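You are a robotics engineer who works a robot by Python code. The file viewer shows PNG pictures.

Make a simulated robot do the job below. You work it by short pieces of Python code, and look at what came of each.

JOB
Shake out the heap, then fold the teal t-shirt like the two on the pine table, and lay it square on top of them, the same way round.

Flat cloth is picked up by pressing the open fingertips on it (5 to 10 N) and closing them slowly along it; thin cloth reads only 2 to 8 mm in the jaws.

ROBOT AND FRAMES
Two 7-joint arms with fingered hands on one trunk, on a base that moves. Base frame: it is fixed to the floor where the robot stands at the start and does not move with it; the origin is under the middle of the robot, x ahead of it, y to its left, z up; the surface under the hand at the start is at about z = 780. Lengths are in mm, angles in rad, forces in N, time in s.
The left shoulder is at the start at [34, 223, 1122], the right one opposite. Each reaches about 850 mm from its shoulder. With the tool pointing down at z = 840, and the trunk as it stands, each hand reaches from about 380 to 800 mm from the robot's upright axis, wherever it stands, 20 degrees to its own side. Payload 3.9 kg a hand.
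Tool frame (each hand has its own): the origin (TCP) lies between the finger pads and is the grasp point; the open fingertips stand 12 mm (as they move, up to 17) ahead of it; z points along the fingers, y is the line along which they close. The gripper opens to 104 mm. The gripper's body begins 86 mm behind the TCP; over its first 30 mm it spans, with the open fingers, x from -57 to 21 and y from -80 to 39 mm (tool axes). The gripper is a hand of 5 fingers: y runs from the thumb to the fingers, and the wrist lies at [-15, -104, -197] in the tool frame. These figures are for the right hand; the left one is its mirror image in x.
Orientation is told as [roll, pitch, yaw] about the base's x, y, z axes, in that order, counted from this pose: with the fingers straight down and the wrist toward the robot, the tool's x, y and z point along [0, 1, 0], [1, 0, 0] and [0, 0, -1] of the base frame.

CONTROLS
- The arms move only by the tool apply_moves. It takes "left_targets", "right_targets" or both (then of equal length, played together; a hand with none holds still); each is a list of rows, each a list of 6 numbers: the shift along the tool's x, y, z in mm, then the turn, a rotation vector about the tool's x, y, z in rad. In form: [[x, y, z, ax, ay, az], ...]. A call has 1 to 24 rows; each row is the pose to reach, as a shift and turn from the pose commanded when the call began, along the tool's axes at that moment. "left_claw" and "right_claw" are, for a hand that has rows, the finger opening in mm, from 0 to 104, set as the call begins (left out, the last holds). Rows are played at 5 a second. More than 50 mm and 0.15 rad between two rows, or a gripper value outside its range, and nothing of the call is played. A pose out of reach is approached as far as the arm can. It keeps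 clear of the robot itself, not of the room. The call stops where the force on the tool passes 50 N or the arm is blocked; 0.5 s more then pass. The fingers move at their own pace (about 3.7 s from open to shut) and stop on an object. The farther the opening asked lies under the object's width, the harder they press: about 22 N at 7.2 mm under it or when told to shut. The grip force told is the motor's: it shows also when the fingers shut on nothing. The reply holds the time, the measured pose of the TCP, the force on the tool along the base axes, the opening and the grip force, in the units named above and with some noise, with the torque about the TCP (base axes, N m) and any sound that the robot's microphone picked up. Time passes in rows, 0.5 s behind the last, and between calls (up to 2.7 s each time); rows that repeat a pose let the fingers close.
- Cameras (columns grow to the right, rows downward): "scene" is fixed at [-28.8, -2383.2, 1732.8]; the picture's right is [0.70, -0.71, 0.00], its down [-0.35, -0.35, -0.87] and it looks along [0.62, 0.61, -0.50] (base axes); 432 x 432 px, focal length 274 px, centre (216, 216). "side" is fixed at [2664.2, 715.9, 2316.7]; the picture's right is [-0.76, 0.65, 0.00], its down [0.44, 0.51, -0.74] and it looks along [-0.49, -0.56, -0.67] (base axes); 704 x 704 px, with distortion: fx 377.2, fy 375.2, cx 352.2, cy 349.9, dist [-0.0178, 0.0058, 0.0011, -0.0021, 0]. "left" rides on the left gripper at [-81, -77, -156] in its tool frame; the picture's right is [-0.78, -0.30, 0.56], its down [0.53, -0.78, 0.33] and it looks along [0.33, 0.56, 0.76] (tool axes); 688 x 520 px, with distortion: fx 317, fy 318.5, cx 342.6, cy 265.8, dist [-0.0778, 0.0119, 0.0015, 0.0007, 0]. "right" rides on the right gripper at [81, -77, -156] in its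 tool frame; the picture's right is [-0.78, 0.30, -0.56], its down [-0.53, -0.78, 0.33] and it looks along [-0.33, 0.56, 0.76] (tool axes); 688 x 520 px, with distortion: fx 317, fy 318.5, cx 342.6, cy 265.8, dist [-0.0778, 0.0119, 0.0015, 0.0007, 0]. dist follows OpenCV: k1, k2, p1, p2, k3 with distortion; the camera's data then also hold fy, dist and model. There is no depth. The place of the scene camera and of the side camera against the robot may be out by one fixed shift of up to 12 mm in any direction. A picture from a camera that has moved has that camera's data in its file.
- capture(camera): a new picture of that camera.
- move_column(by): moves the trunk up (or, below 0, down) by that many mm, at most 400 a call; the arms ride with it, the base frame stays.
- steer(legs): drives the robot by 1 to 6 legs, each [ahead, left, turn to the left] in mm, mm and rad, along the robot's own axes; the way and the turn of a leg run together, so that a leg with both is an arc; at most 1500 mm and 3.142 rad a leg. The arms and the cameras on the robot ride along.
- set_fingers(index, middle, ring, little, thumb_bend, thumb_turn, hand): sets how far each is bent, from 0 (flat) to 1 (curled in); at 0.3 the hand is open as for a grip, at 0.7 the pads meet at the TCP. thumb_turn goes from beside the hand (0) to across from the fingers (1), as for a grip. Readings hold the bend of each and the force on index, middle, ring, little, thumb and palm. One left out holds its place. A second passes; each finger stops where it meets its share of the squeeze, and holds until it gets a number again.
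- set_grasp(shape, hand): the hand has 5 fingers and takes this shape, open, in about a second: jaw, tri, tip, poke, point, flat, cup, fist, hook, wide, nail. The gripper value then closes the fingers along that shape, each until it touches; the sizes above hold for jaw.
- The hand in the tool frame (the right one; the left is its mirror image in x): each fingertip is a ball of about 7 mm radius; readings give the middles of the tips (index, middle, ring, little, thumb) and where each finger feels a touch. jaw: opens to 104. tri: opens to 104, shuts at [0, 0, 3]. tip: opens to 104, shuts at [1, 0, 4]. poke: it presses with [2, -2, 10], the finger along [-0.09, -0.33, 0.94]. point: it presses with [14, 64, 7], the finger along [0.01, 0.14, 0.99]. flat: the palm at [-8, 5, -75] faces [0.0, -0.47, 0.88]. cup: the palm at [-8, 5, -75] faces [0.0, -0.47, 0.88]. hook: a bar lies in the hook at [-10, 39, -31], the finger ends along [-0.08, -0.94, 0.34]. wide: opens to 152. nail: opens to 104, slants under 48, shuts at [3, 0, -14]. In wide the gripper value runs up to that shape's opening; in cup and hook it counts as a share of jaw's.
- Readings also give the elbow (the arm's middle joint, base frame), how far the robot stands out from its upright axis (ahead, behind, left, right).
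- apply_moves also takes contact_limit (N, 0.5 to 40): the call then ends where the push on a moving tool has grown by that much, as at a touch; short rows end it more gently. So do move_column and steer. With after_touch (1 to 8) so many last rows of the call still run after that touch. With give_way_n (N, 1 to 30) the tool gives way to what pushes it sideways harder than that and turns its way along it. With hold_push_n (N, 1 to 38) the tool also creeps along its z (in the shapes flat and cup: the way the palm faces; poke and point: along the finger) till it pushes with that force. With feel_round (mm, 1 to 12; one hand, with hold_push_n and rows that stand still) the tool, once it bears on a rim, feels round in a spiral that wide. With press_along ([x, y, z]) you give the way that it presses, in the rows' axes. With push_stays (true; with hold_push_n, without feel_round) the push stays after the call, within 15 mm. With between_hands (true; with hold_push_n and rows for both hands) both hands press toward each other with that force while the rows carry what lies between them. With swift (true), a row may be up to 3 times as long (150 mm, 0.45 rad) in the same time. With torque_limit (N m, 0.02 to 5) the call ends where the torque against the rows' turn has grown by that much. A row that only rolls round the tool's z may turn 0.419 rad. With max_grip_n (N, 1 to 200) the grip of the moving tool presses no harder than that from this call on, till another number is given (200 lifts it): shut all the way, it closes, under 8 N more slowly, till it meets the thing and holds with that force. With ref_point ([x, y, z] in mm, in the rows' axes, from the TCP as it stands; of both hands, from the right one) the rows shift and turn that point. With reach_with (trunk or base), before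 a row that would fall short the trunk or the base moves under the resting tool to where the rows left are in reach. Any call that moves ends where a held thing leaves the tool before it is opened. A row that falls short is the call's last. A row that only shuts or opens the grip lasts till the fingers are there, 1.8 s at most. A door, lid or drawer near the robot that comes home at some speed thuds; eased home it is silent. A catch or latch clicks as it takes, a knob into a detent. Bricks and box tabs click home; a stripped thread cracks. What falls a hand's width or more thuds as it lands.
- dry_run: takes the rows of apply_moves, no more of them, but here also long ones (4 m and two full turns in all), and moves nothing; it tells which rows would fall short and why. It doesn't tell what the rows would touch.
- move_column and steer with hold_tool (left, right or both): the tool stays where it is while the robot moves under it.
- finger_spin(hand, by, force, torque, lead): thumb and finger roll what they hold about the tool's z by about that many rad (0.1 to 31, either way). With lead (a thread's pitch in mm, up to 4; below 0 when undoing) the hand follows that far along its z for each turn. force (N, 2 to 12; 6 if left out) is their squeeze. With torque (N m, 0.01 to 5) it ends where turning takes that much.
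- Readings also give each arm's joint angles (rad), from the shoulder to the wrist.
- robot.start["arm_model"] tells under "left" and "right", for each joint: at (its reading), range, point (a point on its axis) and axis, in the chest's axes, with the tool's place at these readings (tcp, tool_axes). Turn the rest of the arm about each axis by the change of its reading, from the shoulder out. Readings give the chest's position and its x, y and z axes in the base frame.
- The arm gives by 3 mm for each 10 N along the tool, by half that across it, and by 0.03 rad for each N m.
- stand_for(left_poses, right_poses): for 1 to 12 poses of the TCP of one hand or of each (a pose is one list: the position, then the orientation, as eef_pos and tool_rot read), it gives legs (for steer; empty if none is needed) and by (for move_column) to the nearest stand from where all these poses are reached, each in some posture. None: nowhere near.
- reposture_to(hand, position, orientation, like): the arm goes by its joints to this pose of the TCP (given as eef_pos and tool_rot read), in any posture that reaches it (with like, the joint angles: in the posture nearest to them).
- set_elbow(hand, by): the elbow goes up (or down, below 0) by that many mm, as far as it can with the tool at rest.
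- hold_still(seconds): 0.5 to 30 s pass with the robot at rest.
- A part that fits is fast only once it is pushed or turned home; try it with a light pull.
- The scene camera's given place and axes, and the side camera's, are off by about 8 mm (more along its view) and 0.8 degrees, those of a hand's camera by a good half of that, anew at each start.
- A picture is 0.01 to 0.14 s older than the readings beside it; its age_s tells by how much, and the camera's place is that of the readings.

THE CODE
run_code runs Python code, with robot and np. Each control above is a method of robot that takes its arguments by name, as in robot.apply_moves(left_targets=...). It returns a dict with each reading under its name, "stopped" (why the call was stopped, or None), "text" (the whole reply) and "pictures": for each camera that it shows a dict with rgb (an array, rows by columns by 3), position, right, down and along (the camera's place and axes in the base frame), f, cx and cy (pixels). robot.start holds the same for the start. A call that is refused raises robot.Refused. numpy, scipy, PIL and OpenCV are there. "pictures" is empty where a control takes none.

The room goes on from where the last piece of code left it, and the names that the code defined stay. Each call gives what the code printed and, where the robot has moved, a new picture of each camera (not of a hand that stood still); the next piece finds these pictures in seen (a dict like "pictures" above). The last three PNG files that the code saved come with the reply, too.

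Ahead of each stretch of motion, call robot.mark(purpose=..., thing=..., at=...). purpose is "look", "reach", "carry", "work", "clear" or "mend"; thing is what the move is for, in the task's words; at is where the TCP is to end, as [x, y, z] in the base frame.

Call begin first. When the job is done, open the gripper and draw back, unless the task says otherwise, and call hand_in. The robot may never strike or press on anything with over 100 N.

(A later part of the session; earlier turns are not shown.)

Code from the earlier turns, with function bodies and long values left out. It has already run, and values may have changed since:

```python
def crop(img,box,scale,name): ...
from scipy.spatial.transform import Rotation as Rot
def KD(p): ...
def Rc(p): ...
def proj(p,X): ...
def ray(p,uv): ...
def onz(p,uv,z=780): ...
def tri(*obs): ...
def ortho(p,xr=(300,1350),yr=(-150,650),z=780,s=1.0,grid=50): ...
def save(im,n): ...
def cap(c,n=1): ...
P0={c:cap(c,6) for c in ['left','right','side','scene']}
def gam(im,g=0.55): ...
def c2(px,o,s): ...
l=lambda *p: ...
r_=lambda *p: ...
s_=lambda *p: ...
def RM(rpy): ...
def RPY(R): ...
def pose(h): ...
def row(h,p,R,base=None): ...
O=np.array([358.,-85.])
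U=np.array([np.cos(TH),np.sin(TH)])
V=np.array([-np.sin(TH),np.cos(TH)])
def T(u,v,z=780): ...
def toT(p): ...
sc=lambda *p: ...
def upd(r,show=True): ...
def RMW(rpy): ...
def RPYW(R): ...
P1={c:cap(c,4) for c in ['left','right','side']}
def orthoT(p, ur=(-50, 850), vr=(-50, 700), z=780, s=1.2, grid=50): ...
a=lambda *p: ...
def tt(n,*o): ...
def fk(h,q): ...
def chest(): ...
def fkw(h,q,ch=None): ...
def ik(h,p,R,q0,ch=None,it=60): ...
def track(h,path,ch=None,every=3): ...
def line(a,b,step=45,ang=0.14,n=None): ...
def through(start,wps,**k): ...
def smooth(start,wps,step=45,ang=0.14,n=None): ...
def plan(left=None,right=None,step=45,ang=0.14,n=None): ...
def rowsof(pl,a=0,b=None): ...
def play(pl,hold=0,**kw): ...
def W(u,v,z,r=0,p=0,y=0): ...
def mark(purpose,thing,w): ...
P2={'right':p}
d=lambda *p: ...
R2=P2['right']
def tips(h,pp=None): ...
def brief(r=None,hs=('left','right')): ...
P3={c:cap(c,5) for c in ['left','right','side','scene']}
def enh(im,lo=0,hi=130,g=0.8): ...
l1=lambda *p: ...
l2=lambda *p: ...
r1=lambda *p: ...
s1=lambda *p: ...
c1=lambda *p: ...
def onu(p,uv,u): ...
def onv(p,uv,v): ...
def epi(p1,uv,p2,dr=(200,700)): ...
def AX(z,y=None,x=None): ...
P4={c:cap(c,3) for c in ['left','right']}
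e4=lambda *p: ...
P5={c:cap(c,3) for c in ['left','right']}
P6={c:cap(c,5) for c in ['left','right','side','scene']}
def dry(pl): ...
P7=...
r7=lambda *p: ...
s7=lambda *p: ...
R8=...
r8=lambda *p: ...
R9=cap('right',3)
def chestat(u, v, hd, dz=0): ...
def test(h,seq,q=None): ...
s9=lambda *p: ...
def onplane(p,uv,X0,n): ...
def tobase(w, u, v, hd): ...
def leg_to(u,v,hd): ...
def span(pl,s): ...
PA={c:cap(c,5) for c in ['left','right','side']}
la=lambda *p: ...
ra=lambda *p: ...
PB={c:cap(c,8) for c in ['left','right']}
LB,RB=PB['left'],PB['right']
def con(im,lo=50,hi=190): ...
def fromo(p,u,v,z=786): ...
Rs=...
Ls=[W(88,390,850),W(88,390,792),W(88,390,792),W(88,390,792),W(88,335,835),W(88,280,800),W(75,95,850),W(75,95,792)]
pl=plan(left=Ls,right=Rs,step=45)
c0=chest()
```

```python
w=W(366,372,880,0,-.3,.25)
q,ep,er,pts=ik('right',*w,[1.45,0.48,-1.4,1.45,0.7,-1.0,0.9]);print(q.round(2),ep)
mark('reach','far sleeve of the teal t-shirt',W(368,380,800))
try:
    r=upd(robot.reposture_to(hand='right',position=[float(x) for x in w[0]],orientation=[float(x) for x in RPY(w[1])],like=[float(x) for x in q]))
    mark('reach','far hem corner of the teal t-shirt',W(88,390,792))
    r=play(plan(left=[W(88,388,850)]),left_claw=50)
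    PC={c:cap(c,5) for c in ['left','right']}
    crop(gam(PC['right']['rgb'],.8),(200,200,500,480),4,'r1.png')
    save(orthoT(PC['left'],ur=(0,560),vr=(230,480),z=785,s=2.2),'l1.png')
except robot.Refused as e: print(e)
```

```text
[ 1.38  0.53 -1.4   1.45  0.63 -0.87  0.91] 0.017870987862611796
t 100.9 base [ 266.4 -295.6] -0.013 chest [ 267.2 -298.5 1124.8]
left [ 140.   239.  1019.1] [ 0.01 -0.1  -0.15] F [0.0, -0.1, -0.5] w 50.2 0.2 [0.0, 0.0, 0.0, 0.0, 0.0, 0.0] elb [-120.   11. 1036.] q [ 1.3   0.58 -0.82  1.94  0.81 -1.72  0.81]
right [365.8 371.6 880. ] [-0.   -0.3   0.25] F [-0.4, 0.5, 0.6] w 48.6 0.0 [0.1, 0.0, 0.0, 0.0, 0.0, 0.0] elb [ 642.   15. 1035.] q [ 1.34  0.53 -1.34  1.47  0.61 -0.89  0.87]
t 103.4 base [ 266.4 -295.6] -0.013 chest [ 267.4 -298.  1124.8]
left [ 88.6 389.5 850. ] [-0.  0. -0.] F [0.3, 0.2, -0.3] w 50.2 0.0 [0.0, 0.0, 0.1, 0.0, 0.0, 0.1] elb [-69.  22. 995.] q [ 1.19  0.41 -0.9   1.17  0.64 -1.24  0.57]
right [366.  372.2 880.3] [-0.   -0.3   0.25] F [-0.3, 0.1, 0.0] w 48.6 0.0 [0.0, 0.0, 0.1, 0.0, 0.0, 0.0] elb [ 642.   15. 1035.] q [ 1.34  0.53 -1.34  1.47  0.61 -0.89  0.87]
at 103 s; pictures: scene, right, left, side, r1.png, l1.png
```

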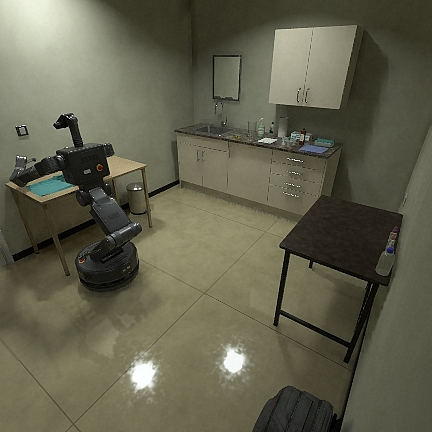

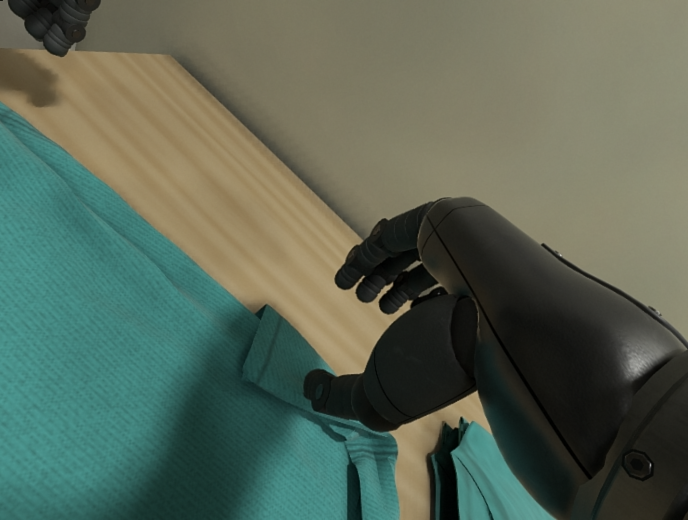

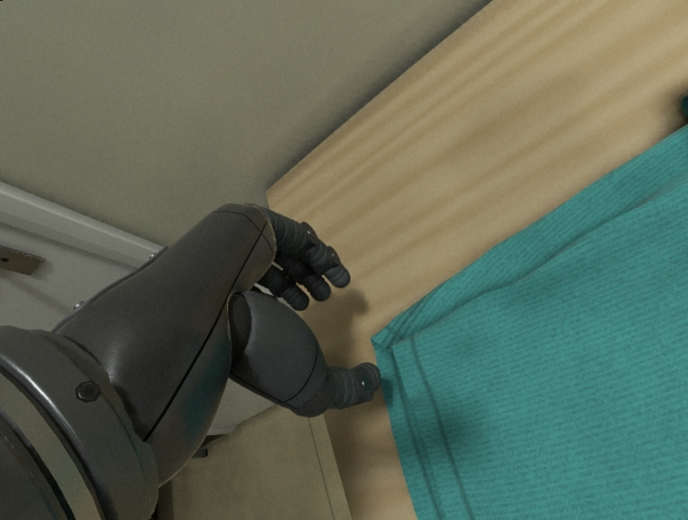

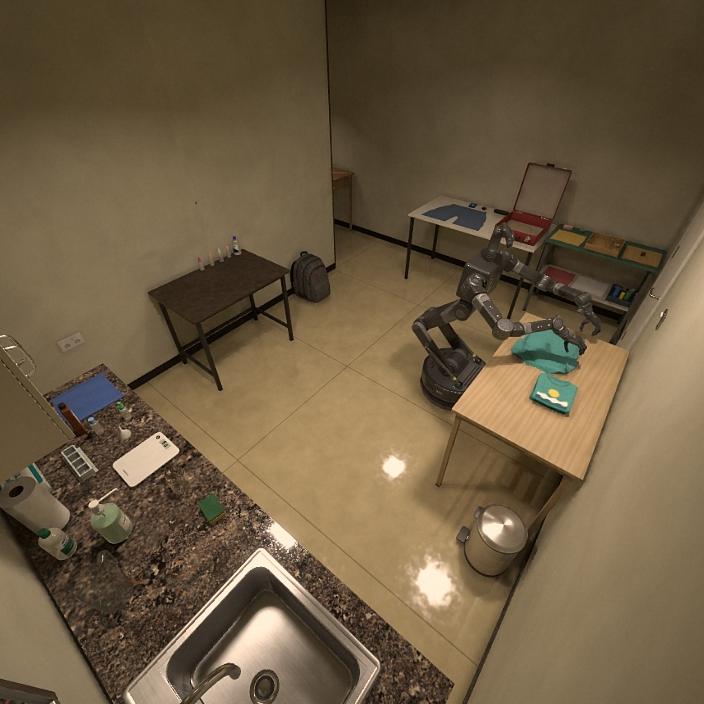

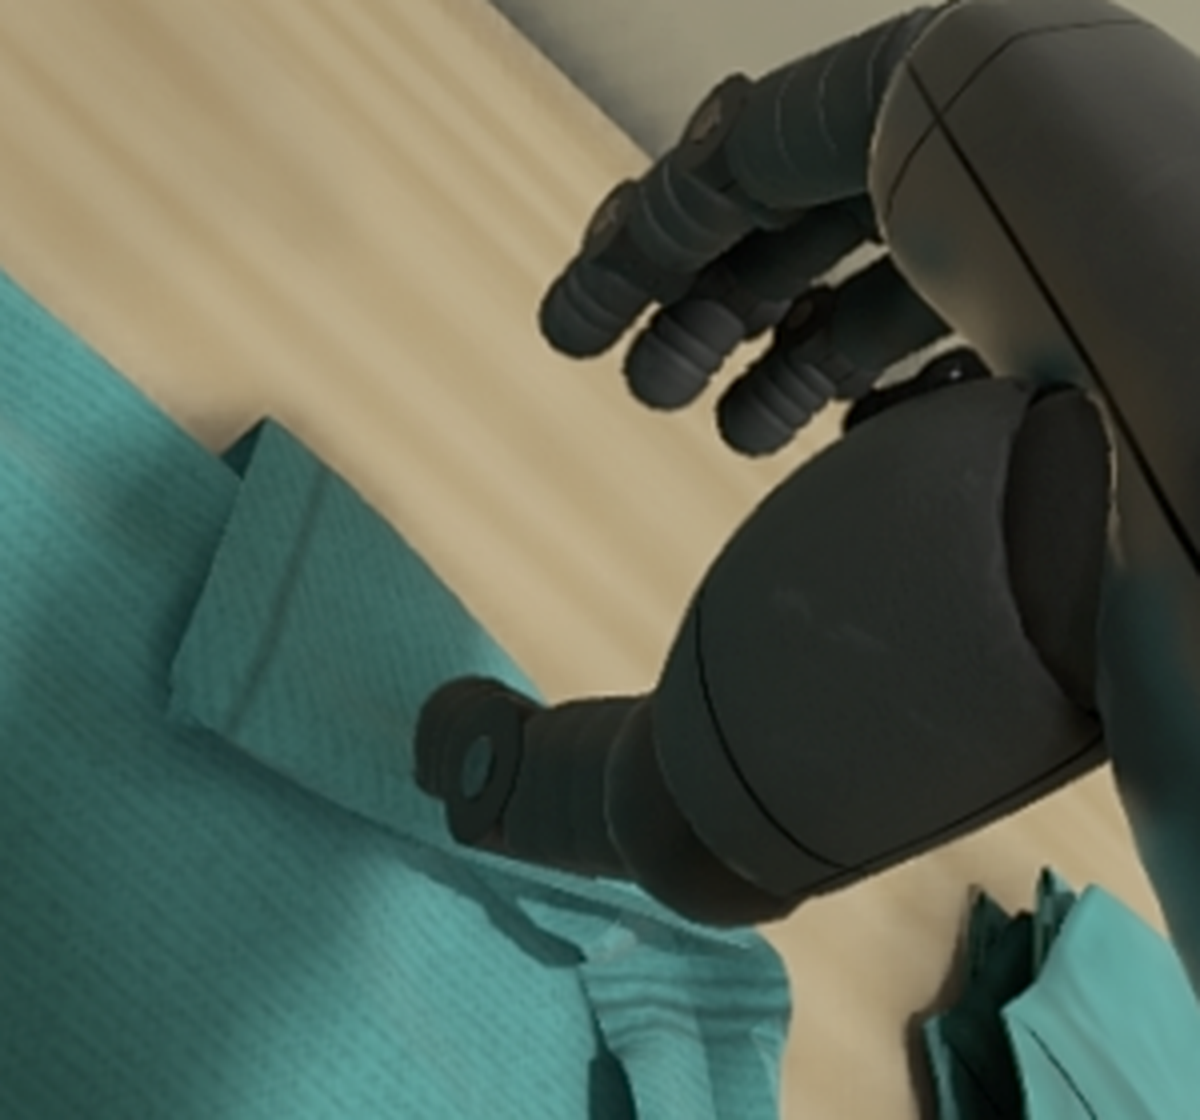

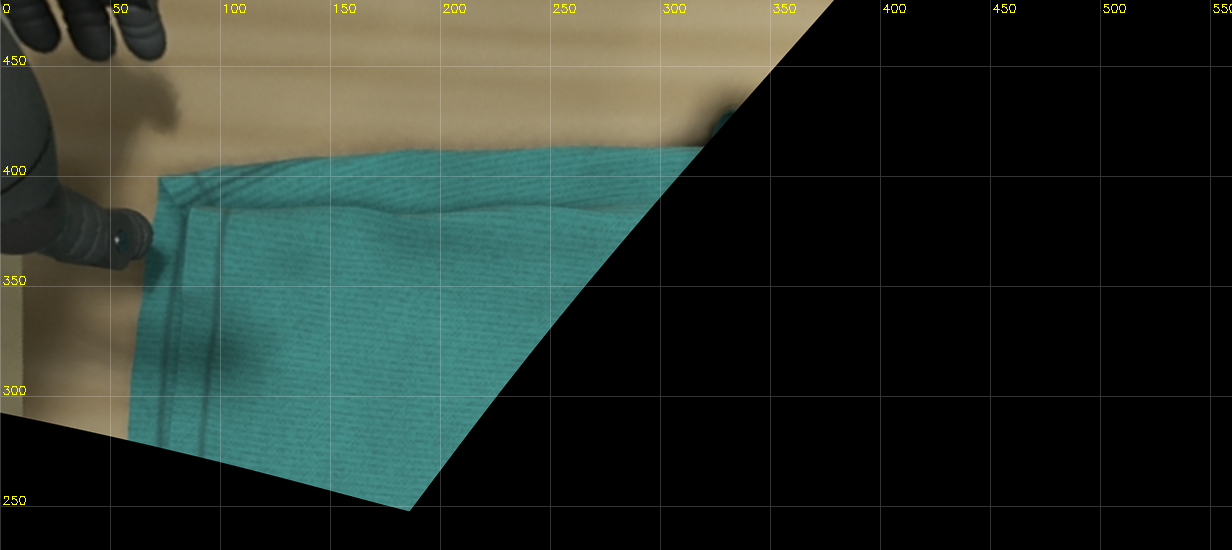

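```python
RC=PC['right'];rc=lambda *p:c2(p,(200,200),4)
tt('tip top',(RB,fromo(RB,341,377)),(RC,rc(172,668)))
tt('tip stitch',(RB,fromo(RB,355.5,374)),(RC,rc(232,738)))
tt('far corner',(RB,fromo(RB,326.5,436)),(RC,rc(267,417)))
tt('far stitch',(RB,fromo(RB,343,436)),(RC,rc(326,468)))
tt('pleat end',(RB,fromo(RB,461,372)),(RC,rc(598,1048)))
crop(gam(RB['rgb'],.8),(235,160,355,300),8,'a.png')
print(((proj(RB,np.array([T(341,377,786),T(355.5,374,786),T(326.5,436,786)]))-[235,160]+.5)*8).round())
tt('hem corner',(LB,fromo(LB,71,401)),(PC['left'],fromo(PC['left'],72,399.5,785)))
```

```text
tip top [341.7 349.6 816.8] [0.4, 0.4]
tip stitch [355.4 344.9 819.4] [0.9, 0.9]
far corner [327.9 401.5 818.4] [0.3, 0.3]
far stitch [343.1 403.2 816.8] [0.3, 0.3]
pleat end [455.7 359.1 797. ] [2.8, 2.8]
[[171. 357.]
 [226. 412.]
 [241. 143.]]
hem corner [ 73.1 398.  789.6] [0.8, 0.8]
at 103 s; pictures: a.png
```

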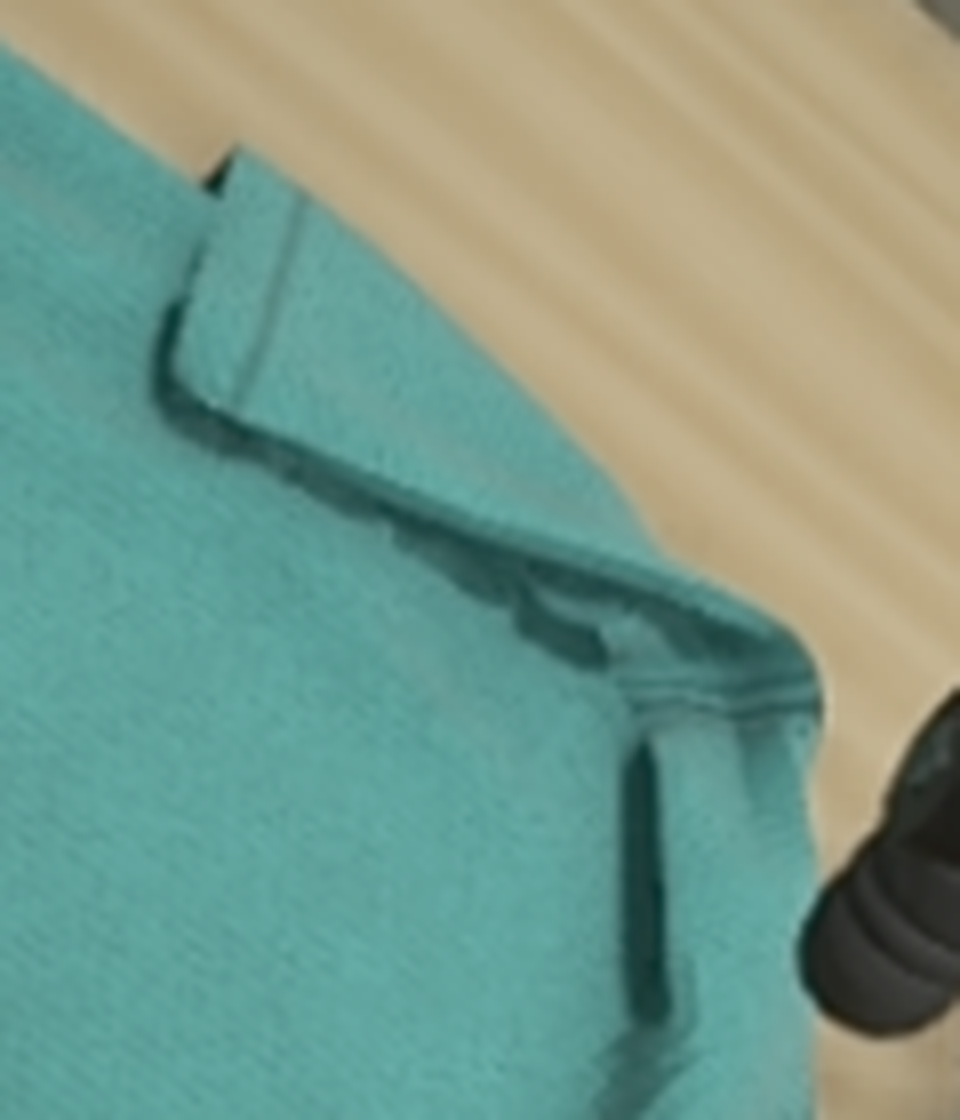

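```python
from scipy.optimize import least_squares
from scipy.ndimage import map_coordinates, gaussian_filter
VIEWS={'left':[P0['left'],P1['left'],P3['left'],P4['left'],P5['left'],P6['left'],P7['left'],PA['left'],PB['left'],PC['left']],
       'right':[P0['right'],P1['right'],P2['right'],P3['right'],P6['right'],P7['right'],R8,R9,PA['right'],PB['right'],PC['right']],
       'side':[P0['side']]}
def adj(p,x):
    q=dict(p);R=Rc(p);u_,s_v,vt=np.linalg.svd(R);R=u_@vt
    Rn=Rot.from_rotvec(x[:3]).as_matrix()@R
    q['right'],q['down'],q['along']=Rn;q['position']=p['position']+R.T@x[3:];return q
def edgepts(tp,e,s):
    u0,v0,u1,v1,dth=tp;c={0:(u0+(u1-u0)*s,v0+0*s),1:(u1+0*s,v0+(v1-v0)*s),2:(u0+(u1-u0)*s,v1+0*s),3:(u0+0*s,v0+(v1-v0)*s)}[e]
    uu=c[0]-dth*(c[1]-320);vv=c[1]+dth*(c[0]-550)
    return np.c_[O[0]+uu*U[0]+vv*V[0],O[1]+uu*U[1]+vv*V[1],np.full(len(s),781.)]
CAL={k:np.zeros(6) for k in VIEWS};tp=np.array([3,-3,1110,648,0.])
for it in range(3):
    OBS=[]
    for k,vs in VIEWS.items():
        for p in vs:
            q=adj(p,CAL[k]);im=p['rgb'].astype(float);wd=gaussian_filter(im[...,0]-im[...,2],.7);lum=gaussian_filter(im[...,0],.7);ct=toT(p['position'])
            for e,inside in enumerate([ct[1]>30,ct[0]<1080,ct[1]<620,ct[0]>30]):
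                if not inside: continue
                s=np.linspace(.02,.98,60);X=edgepts(tp,e,s);uv=proj(q,X);tg=proj(q,edgepts(tp,e,s+.002))-uv
                ok=(uv[:,0]>10)&(uv[:,1]>10)&(uv[:,0]<im.shape[1]-10)&(uv[:,1]<im.shape[0]-10)
                cen=proj(q,X+(T(550,320,781)-X)*.02)-uv
                for i in np.where(ok)[0]:
                    n=np.array([-tg[i,1],tg[i,0]]);n/=np.linalg.norm(n)+1e-9;n*=np.sign(n@cen[i])
                    w_=7 if it==0 else 4;t=np.arange(-w_,w_+.01,.25);xy=uv[i]+t[:,None]*n
                    f=map_coordinates(lum,[xy[:,1],xy[:,0]],order=1);g=np.gradient(f);j=np.argmax(g)
                    fw=map_coordinates(wd,[xy[:,1],xy[:,0]],order=1)
                    if 3<j<len(t)-4 and g[j]>2.5 and fw[-1]>30 and f[-1]>115 and f[0]>45 and fw[0]>0:
                        OBS.append((k,p,e,s[i],xy[j],n))
    grp={}
    for o in OBS: grp.setdefault((o[0],id(o[1]),o[2]),[]).append(o)
    def res(x):
        C={'left':x[:6],'right':x[6:12],'side':x[12:18]};out=[]
        for (k,_,e),os in grp.items():
            uv=proj(adj(os[0][1],C[k]),edgepts(x[18:],e,np.array([o[3] for o in os])))
            out.append(((uv-np.array([o[4] for o in os]))*np.array([o[5] for o in os])).sum(1)/np.sqrt(max(1,len(os)/6))/.4)
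        pr=np.r_[[.005]*3,[3]*3,[.005]*3,[3]*3,[.009]*3,[8]*3]
        return np.r_[np.concatenate(out),x[:18]/pr]
    sol=least_squares(res,np.r_[CAL['left'],CAL['right'],CAL['side'],tp],loss='soft_l1',x_scale=np.r_[([.005]*3+[3]*3)*3,3,3,3,3,.005])
    x=sol.x;CAL={'left':x[:6],'right':x[6:12],'side':x[12:18]};tp=x[18:]
    print(len(OBS),np.median(np.abs(sol.fun)).round(2),{k:(np.degrees(v[:3]).round(2),v[3:].round(1)) for k,v in CAL.items()},tp.round(4))
cl=lambda p:adj(p,CAL['left']);cr=lambda p:adj(p,CAL['right']);cs=lambda p:adj(p,CAL['side'])
tt('far corner',(cr(RB),fromo(RB,326.5,436)),(cr(RC),rc(267,417)))
tt('far corner',(cr(RB),fromo(RB,326.5,436)),(cl(LB),fromo(LB,330,433)))
tt('far corner',(cr(RC),rc(267,417)),(cl(LB),fromo(LB,330,433)))
tt('tip stitch',(cr(RB),fromo(RB,355.5,374)),(cl(LB),fromo(LB,363,371)),(cr(RC),rc(232,738)))
tt('hem corner',(cl(LB),fromo(LB,71,401)),(cr(RB),fromo(RB,65,402)),(cl(PC['left']),fromo(PC['left'],72,399.5,785)))
print(((proj(cr(R2),(lambda pp:pp[0]+np.array([[6.1,38.5,4.1],[-10.7,38.3,3.9]])@pp[1].T)(W(301.4,380.8,850.7,0,0,-.3)))-[230,180]+.5)*4.5).round())
```

```text
1122 0.27 {'left': (array([-0.18, -0.46, -0.15]), array([-2.8,  0.9, -1.2])), 'right': (array([-0.1 ,  0.21, -0.09]), array([1.7, 1.7, 9.6])), 'side': (array([-0.17, -0.24, -0.18]), array([ 1.7, -0.3, 12.7]))} [ 6.5268000e+00 -1.7560000e+00  1.1016022e+03  6.4418740e+02
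 -1.4000000e-03]
1143 0.28 {'left': (array([-0.15, -0.47, -0.16]), array([-3. ,  0.5, -0.8])), 'right': (array([-0.08,  0.2 , -0.1 ]), array([1.5, 1.2, 9.8])), 'side': (array([-0.2 , -0.24, -0.22]), array([ 1.6,  0. , 12. ]))} [ 6.3730000e+00 -1.8978000e+00  1.1011886e+03  6.4439460e+02
 -1.4000000e-03]
1141 0.28 {'left': (array([-0.16, -0.47, -0.16]), array([-3.1,  0.5, -0.8])), 'right': (array([-0.09,  0.19, -0.1 ]), array([1.5, 1.4, 9.7])), 'side': (array([-0.21, -0.24, -0.23]), array([ 1.6,  0. , 11.9]))} [ 6.3946000e+00 -1.9223000e+00  1.1013098e+03  6.4437740e+02
 -1.4000000e-03]
far corner [330.7 420.  800. ] [0.1, 0.1]
far corner [330.1 427.7 792.2] [0.4, 0.4]
far corner [331.5 431.  787.4] [0.0, 0.0]
tip stitch [359.3 360.4 801.3] [1.1, 0.9, 1.9]
hem corner [ 73.1 399.1 788.7] [0.2, 1.0, 0.9]
[[528. 410.]
 [619. 472.]]
at 103 s; pictures: none, as the robot has not moved
```

```python
def capc(c,n=3):
    p=cap(c,n);return adj(p,CAL[c]) if c in CAL else p
Lg=W(94,396,790.5);Rg_=W(362,371,803,0,-.1,.25)
mark('reach','far sleeve and hem corner of the teal t-shirt',Rg_)
pl=plan(left=[W(93,395,805),Lg],right=[W(363,371,820,0,-.12,.25),Rg_],step=14)
r=play(pl,left_claw=36,right_claw=40)
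p=capc('right');crop(gam(p['rgb'],.7),(240,220,460,440),4,'r0.png')
r=play({'left':[Lg]*8,'right':[Rg_]*8},left_claw=0,right_claw=0)
p=capc('right');crop(gam(p['rgb'],.7),(240,220,460,440),4,'r1.png')
p=capc('left');crop(gam(p['rgb'],.7),(260,220,480,440),4,'l1.png')
```

```text
t 105.1 base [ 266.4 -295.6] -0.013 chest [ 267.4 -298.6 1124.1]
left [ 94.1 395.7 793.7] [ 0. -0. -0.] F [-0.7, -0.6, 4.4] w 37.5 0.0 [0.1, 0.0, 0.0, 0.0, 0.0, 0.0] elb [-56.  18. 977.] q [ 1.14  0.37 -0.95  1.06  0.61 -1.1   0.58]
right [362.3 371.  803.3] [ 0.   -0.1   0.25] F [-0.1, 0.0, 0.0] w 40.5 0.0 [0.0, 0.0, 0.1, 0.0, 0.0, 0.0] elb [ 607.   26. 1017.] q [ 1.3   0.41 -1.38  1.23  0.78 -0.88  0.72]
t 107.9 base [ 266.4 -295.6] -0.013 chest [ 267.6 -299.3 1124. ]
left [ 95.  396.5 792.4] [0. 0. 0.] F [0.8, -2.1, 8.5] w 0.0 22.4 [0.0, 0.1, 0.1, 0.0, 0.1, 0.1] elb [-54.  19. 977.] q [ 1.14  0.36 -0.95  1.04  0.61 -1.1   0.59]
right [361.5 370.5 802.4] [ 0.   -0.1   0.25] F [-0.1, 0.2, 0.1] w 0.0 22.1 [0.1, 0.0, 0.1, 0.0, 0.0, 0.0] elb [ 606.   26. 1017.] q [ 1.3   0.41 -1.38  1.22  0.78 -0.88  0.72]
at 108 s; pictures: scene, right, left, side, r0.png, r1.png, l1.png
```

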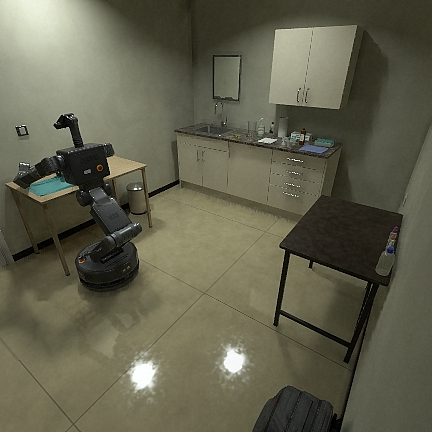

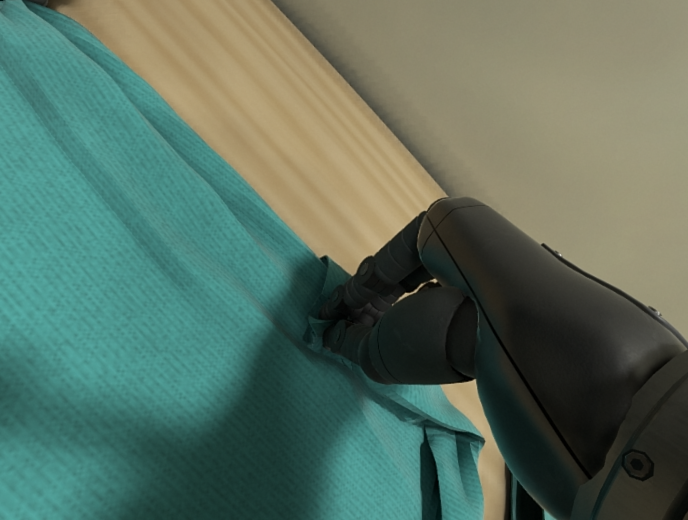

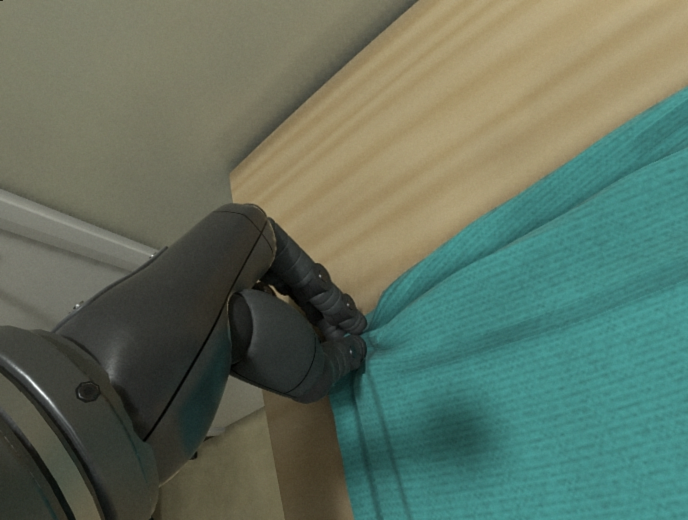

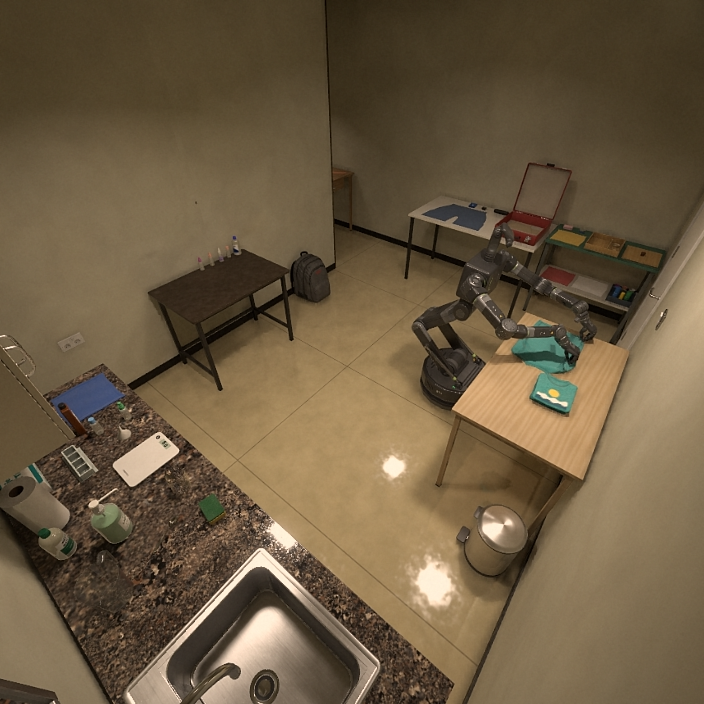

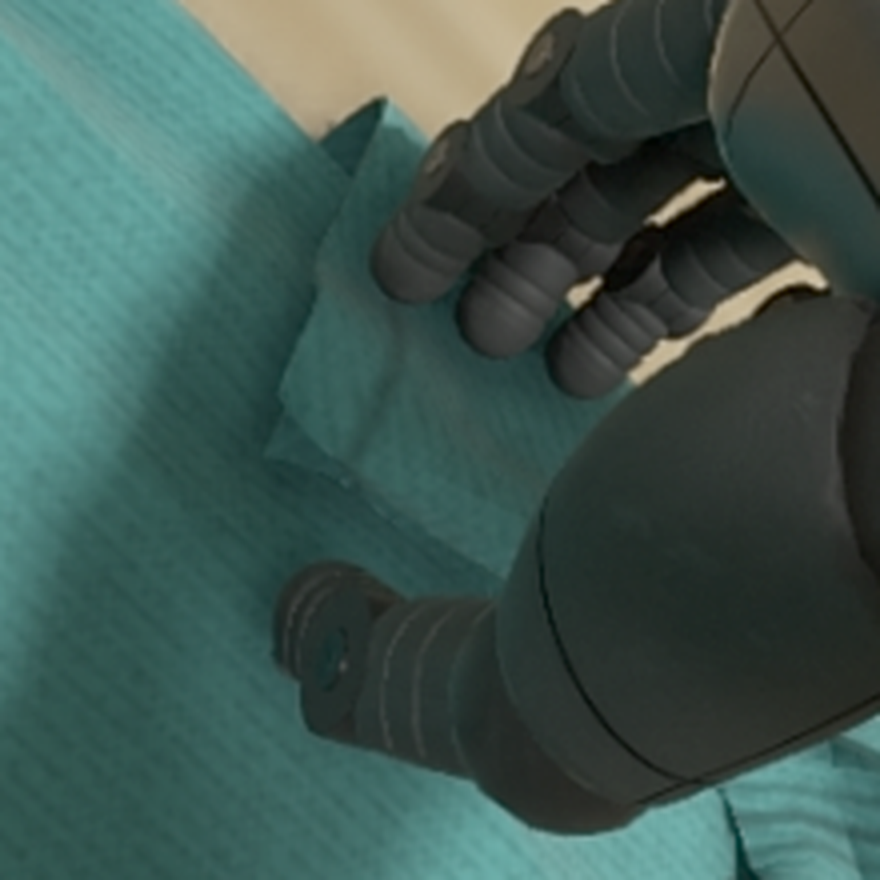

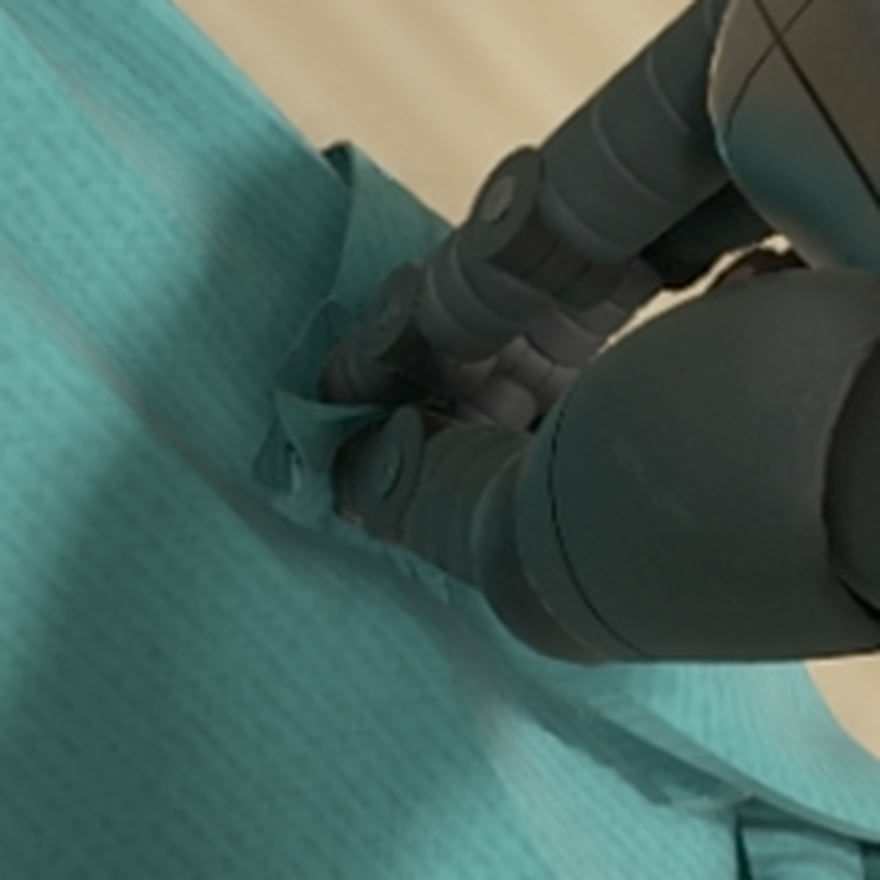

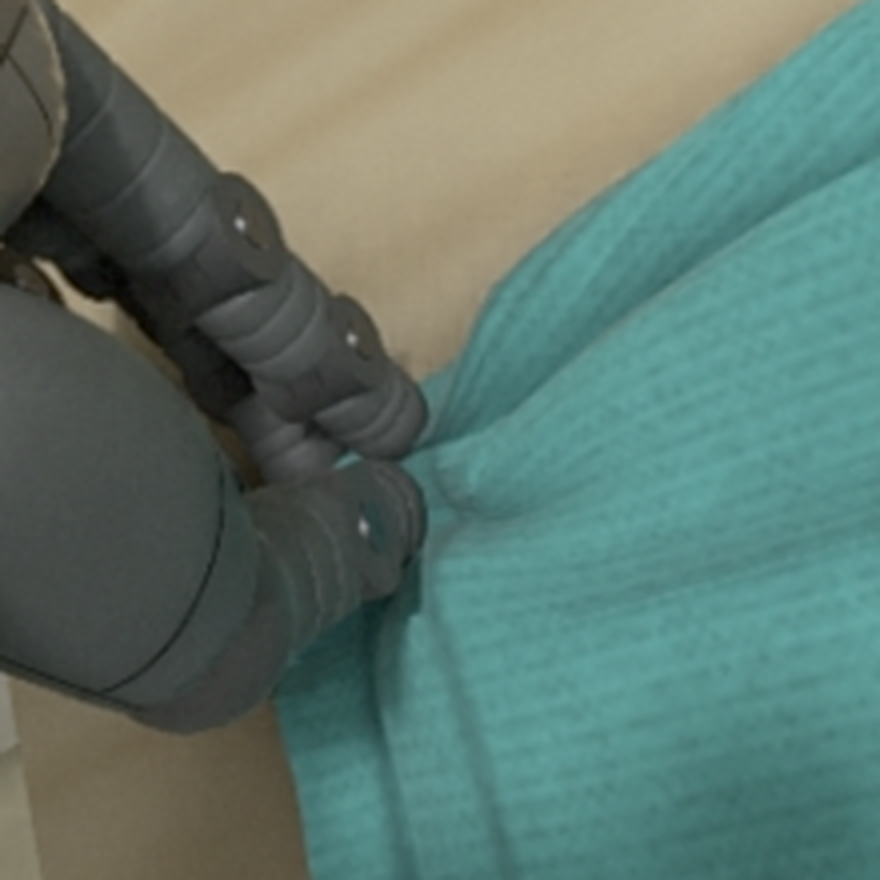

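```python
mark('work','far sleeve of the teal t-shirt: spread it out',W(395,490,805))
r=play(plan(right=[W(366,385,835,0,-.2,.22),W(372,415,855,0,-.3,.2)],step=18))
p=capc('right');crop(gam(p['rgb'],.7),(160,220,480,520),3.2,'r1.png')
p=cap('side',4);crop(enh(p['rgb'],0,200),(500,300,620,400),8,'s1.png')
```

```text
t 109.9 base [ 266.4 -295.6] -0.013 chest [ 267.6 -299.1 1123.7]
left [ 95.  396.6 792.4] [0. 0. 0.] F [0.9, -2.0, 8.5] w 0.0 22.3 [0.0, 0.1, 0.0, 0.0, 0.0, 0.0] elb [-54.  19. 977.] q [ 1.14  0.36 -0.95  1.05  0.61 -1.1   0.59]
right [371.5 415.7 854.8] [-0.  -0.3  0.2] F [-0.3, 0.2, 0.2] w 0.0 22.1 [0.1, 0.0, 0.1, 0.1, 0.0, 0.0] elb [ 610.   28. 1027.] q [ 1.33  0.42 -1.34  1.21  0.62 -0.79  0.82]
at 111 s; pictures: scene, right, side, r1.png, s1.png
```

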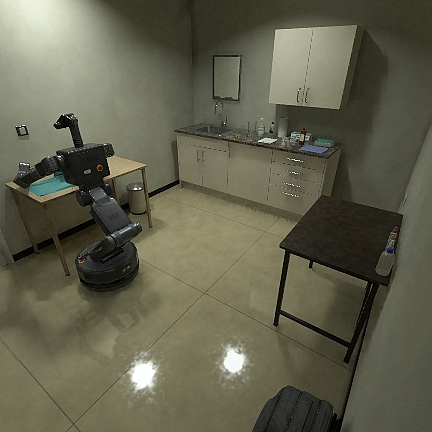

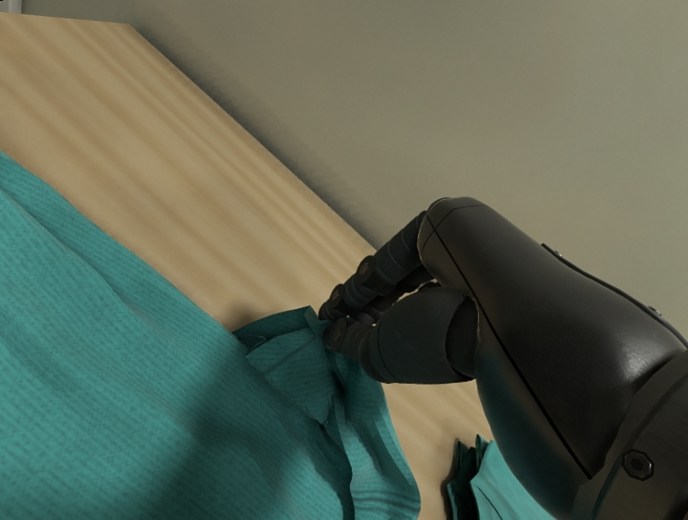

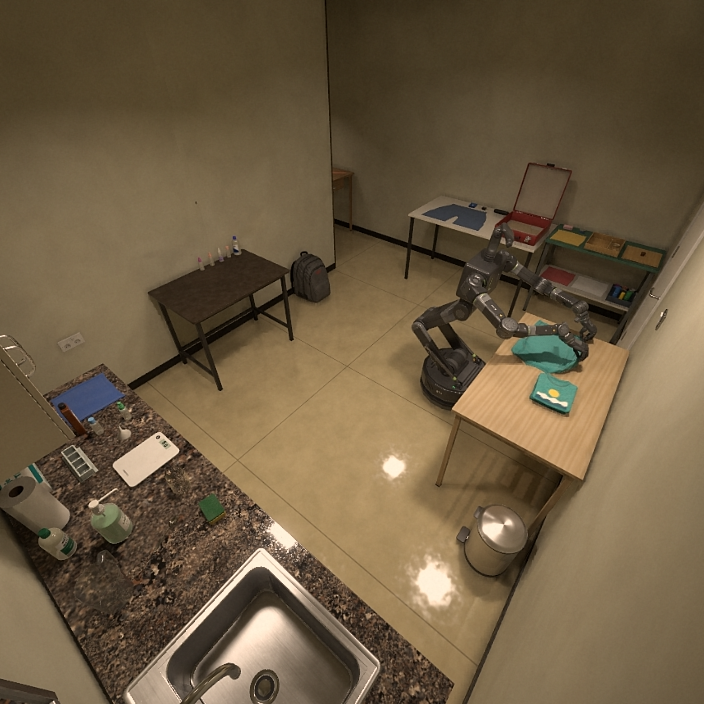

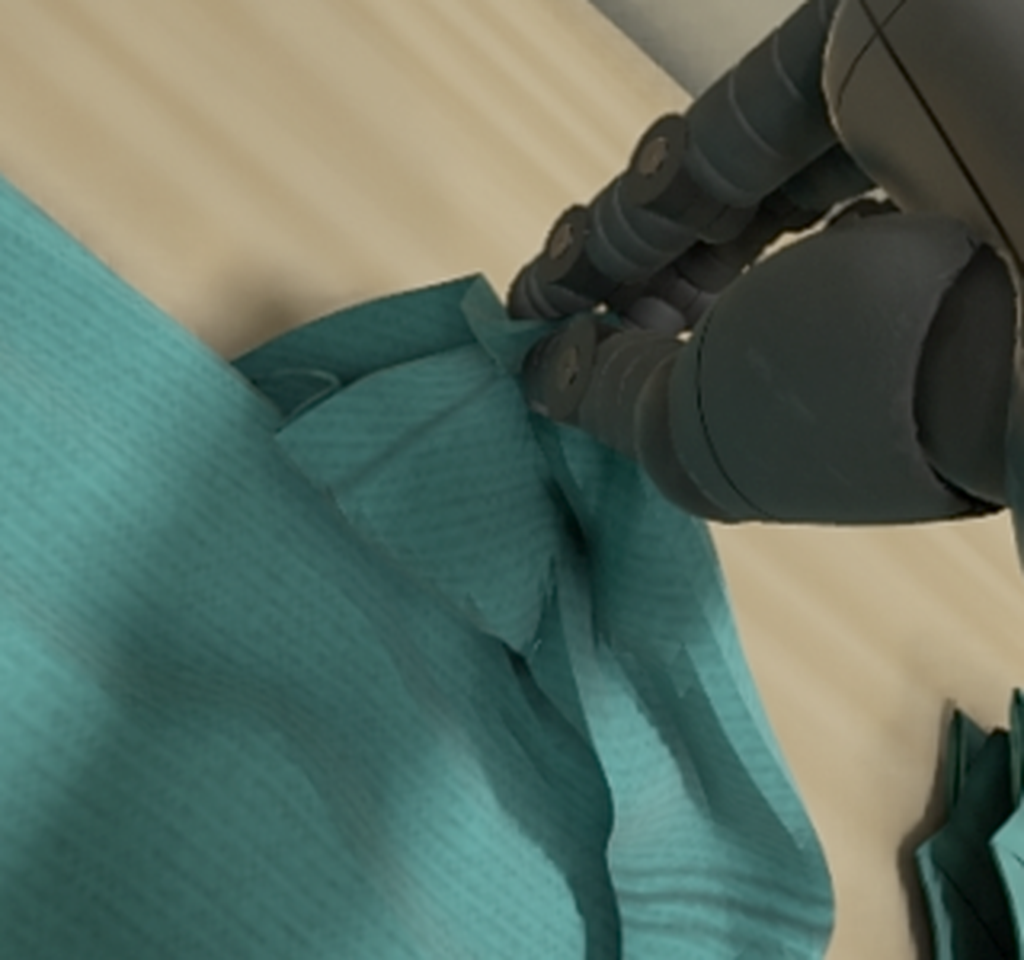

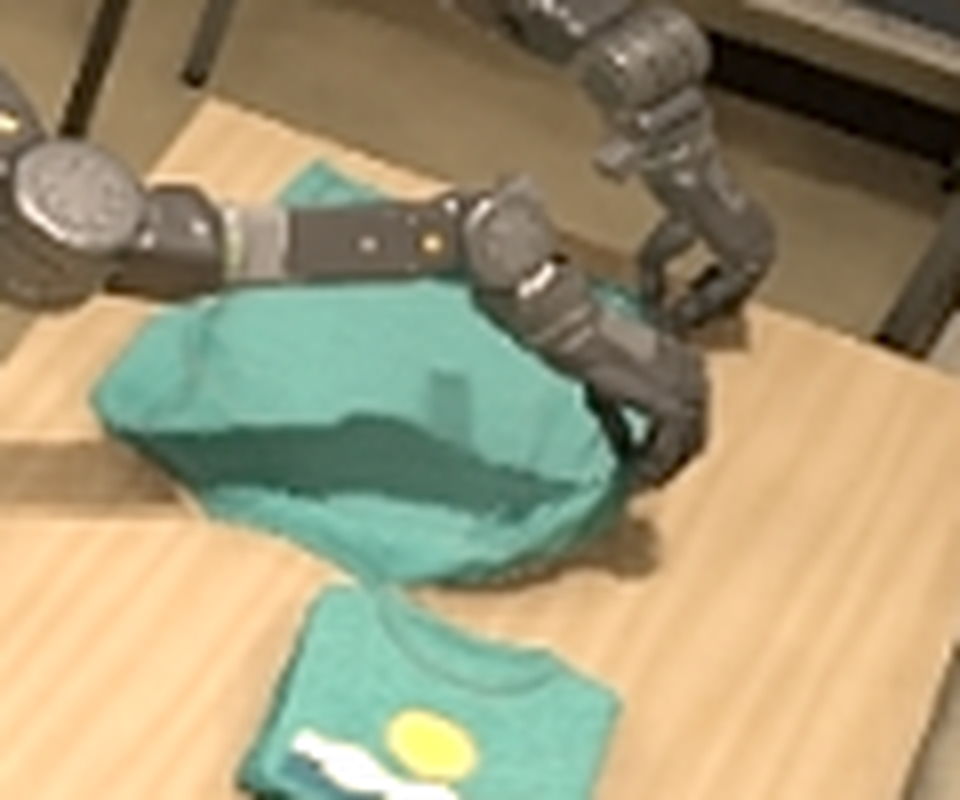

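```python
pl=plan(right=[W(385,465,845,0,-.42,.15),W(398,505,806,0,-.55,.1)],step=20)
if dry(pl):
    r=play(pl)
    p=capc('right');save(orthoT(p,ur=(150,600),vr=(230,560),z=786,s=2.4),'r1.png')
    p=capc('side',4);save(orthoT(p,ur=(-50,650),vr=(-50,600),z=786,s=1.3),'s1.png')
```

```text
6 rows: ['every row is in reach']
t 115.1 base [ 266.4 -295.6] -0.013 chest [ 267.3 -298.8 1123.8]
left [ 94.9 396.6 792.5] [0. 0. 0.] F [0.9, -1.6, 8.2] w 0.0 22.2 [0.1, 0.0, 0.1, 0.1, 0.0, 0.0] elb [-54.  19. 977.] q [ 1.14  0.36 -0.95  1.05  0.6  -1.1   0.59]
right [397.5 505.1 806.1] [ 0.   -0.55  0.1 ] F [-0.8, 0.1, 0.3] w 0.0 21.9 [0.1, 0.0, 0.0, 0.0, 0.0, 0.1] elb [530.  35. 989.] q [ 1.22  0.17 -1.2   0.61  0.13 -0.33  1.04]
at 116 s; pictures: scene, right, side, r1.png, s1.png
```

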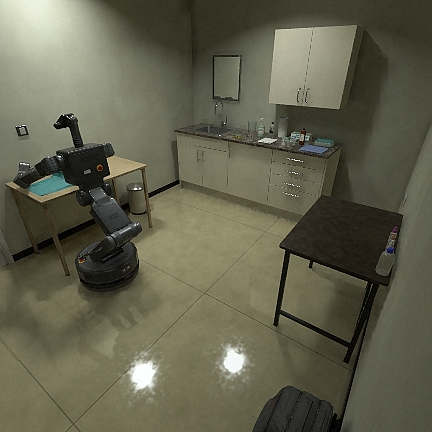

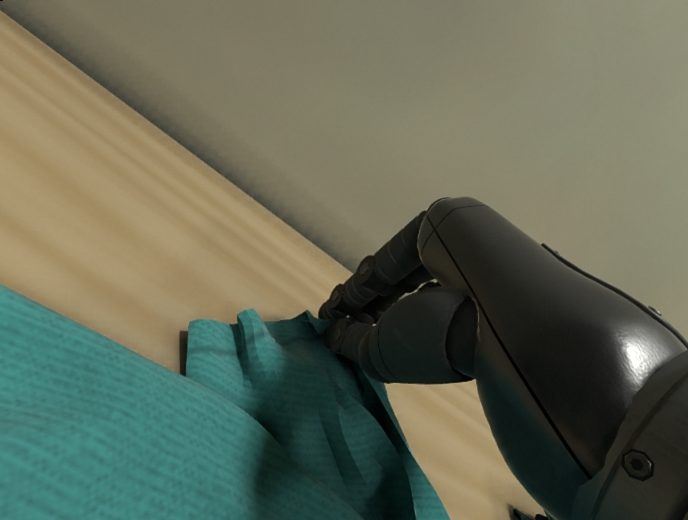

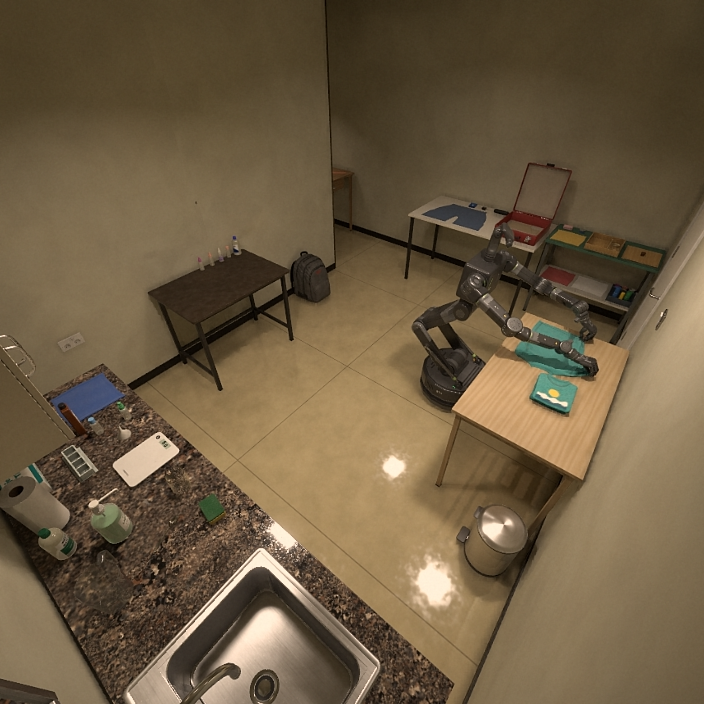

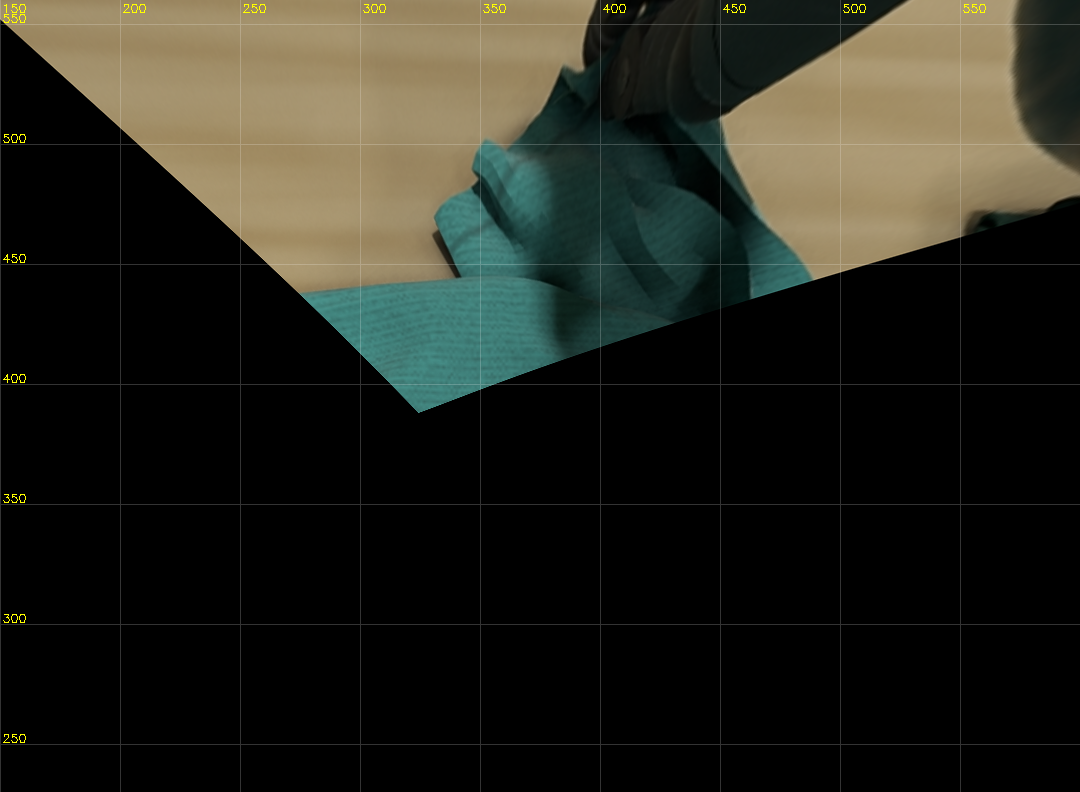

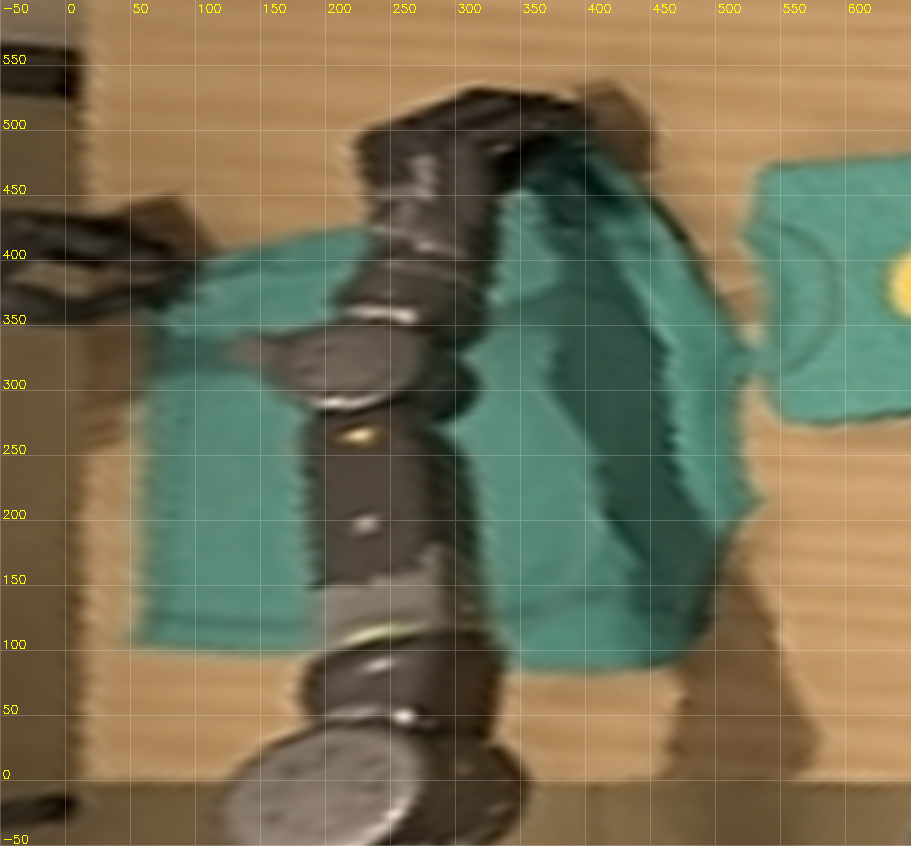

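```python
pl=plan(left=[W(96,386,816,0,-.05,0),W(98,348,838,0,-.2,0),W(100,314,826,0,-.35,.03),W(101,298,805,0,-.4,.05)],
        right=[W(401,462,865,0,-.5,.1),W(405,368,908,0,-.45,.1),W(411,280,868,0,-.4,.1),W(414,232,812,0,-.4,.1)],step=22)
def views(ur=(0,600),vr=(50,480),z=788,s=2,which=('left','right','side')):
    out={c:capc(c,4) for c in which}
    for c in which: save(orthoT(out[c],ur=ur,vr=vr,z=z,s=s),c+'.png')
    return out
if dry(pl):
    mark('work','teal t-shirt: fold the far side in',pl['right'][-1])
    r=play(pl)
    PD=views()
```

```text
16 rows: ['every row is in reach']
t 120.3 base [ 266.4 -295.6] -0.013 chest [ 267.4 -299.6 1124.7]
left [ 99.9 297.5 799.8] [-0.   -0.4   0.05] F [-0.1, 0.0, 0.6] w 0.0 21.8 [0.0, 0.0, 0.0, 0.1, 0.0, 0.1] elb [-133.  -77.  915.] q [ 0.76  0.63 -0.95  1.79  0.   -1.13  1.11]
right [413.5 231.6 810.2] [ 0.   -0.41  0.1 ] F [-0.2, 0.2, 0.5] w 0.0 22.1 [0.0, 0.0, 0.0, 0.0, 0.0, 0.0] elb [715. -80. 966.] q [ 0.93  0.8  -1.28  2.03  0.03 -1.12  1.31]
at 120 s; pictures: scene, right, left, side, left.png, right.png, side.png
```

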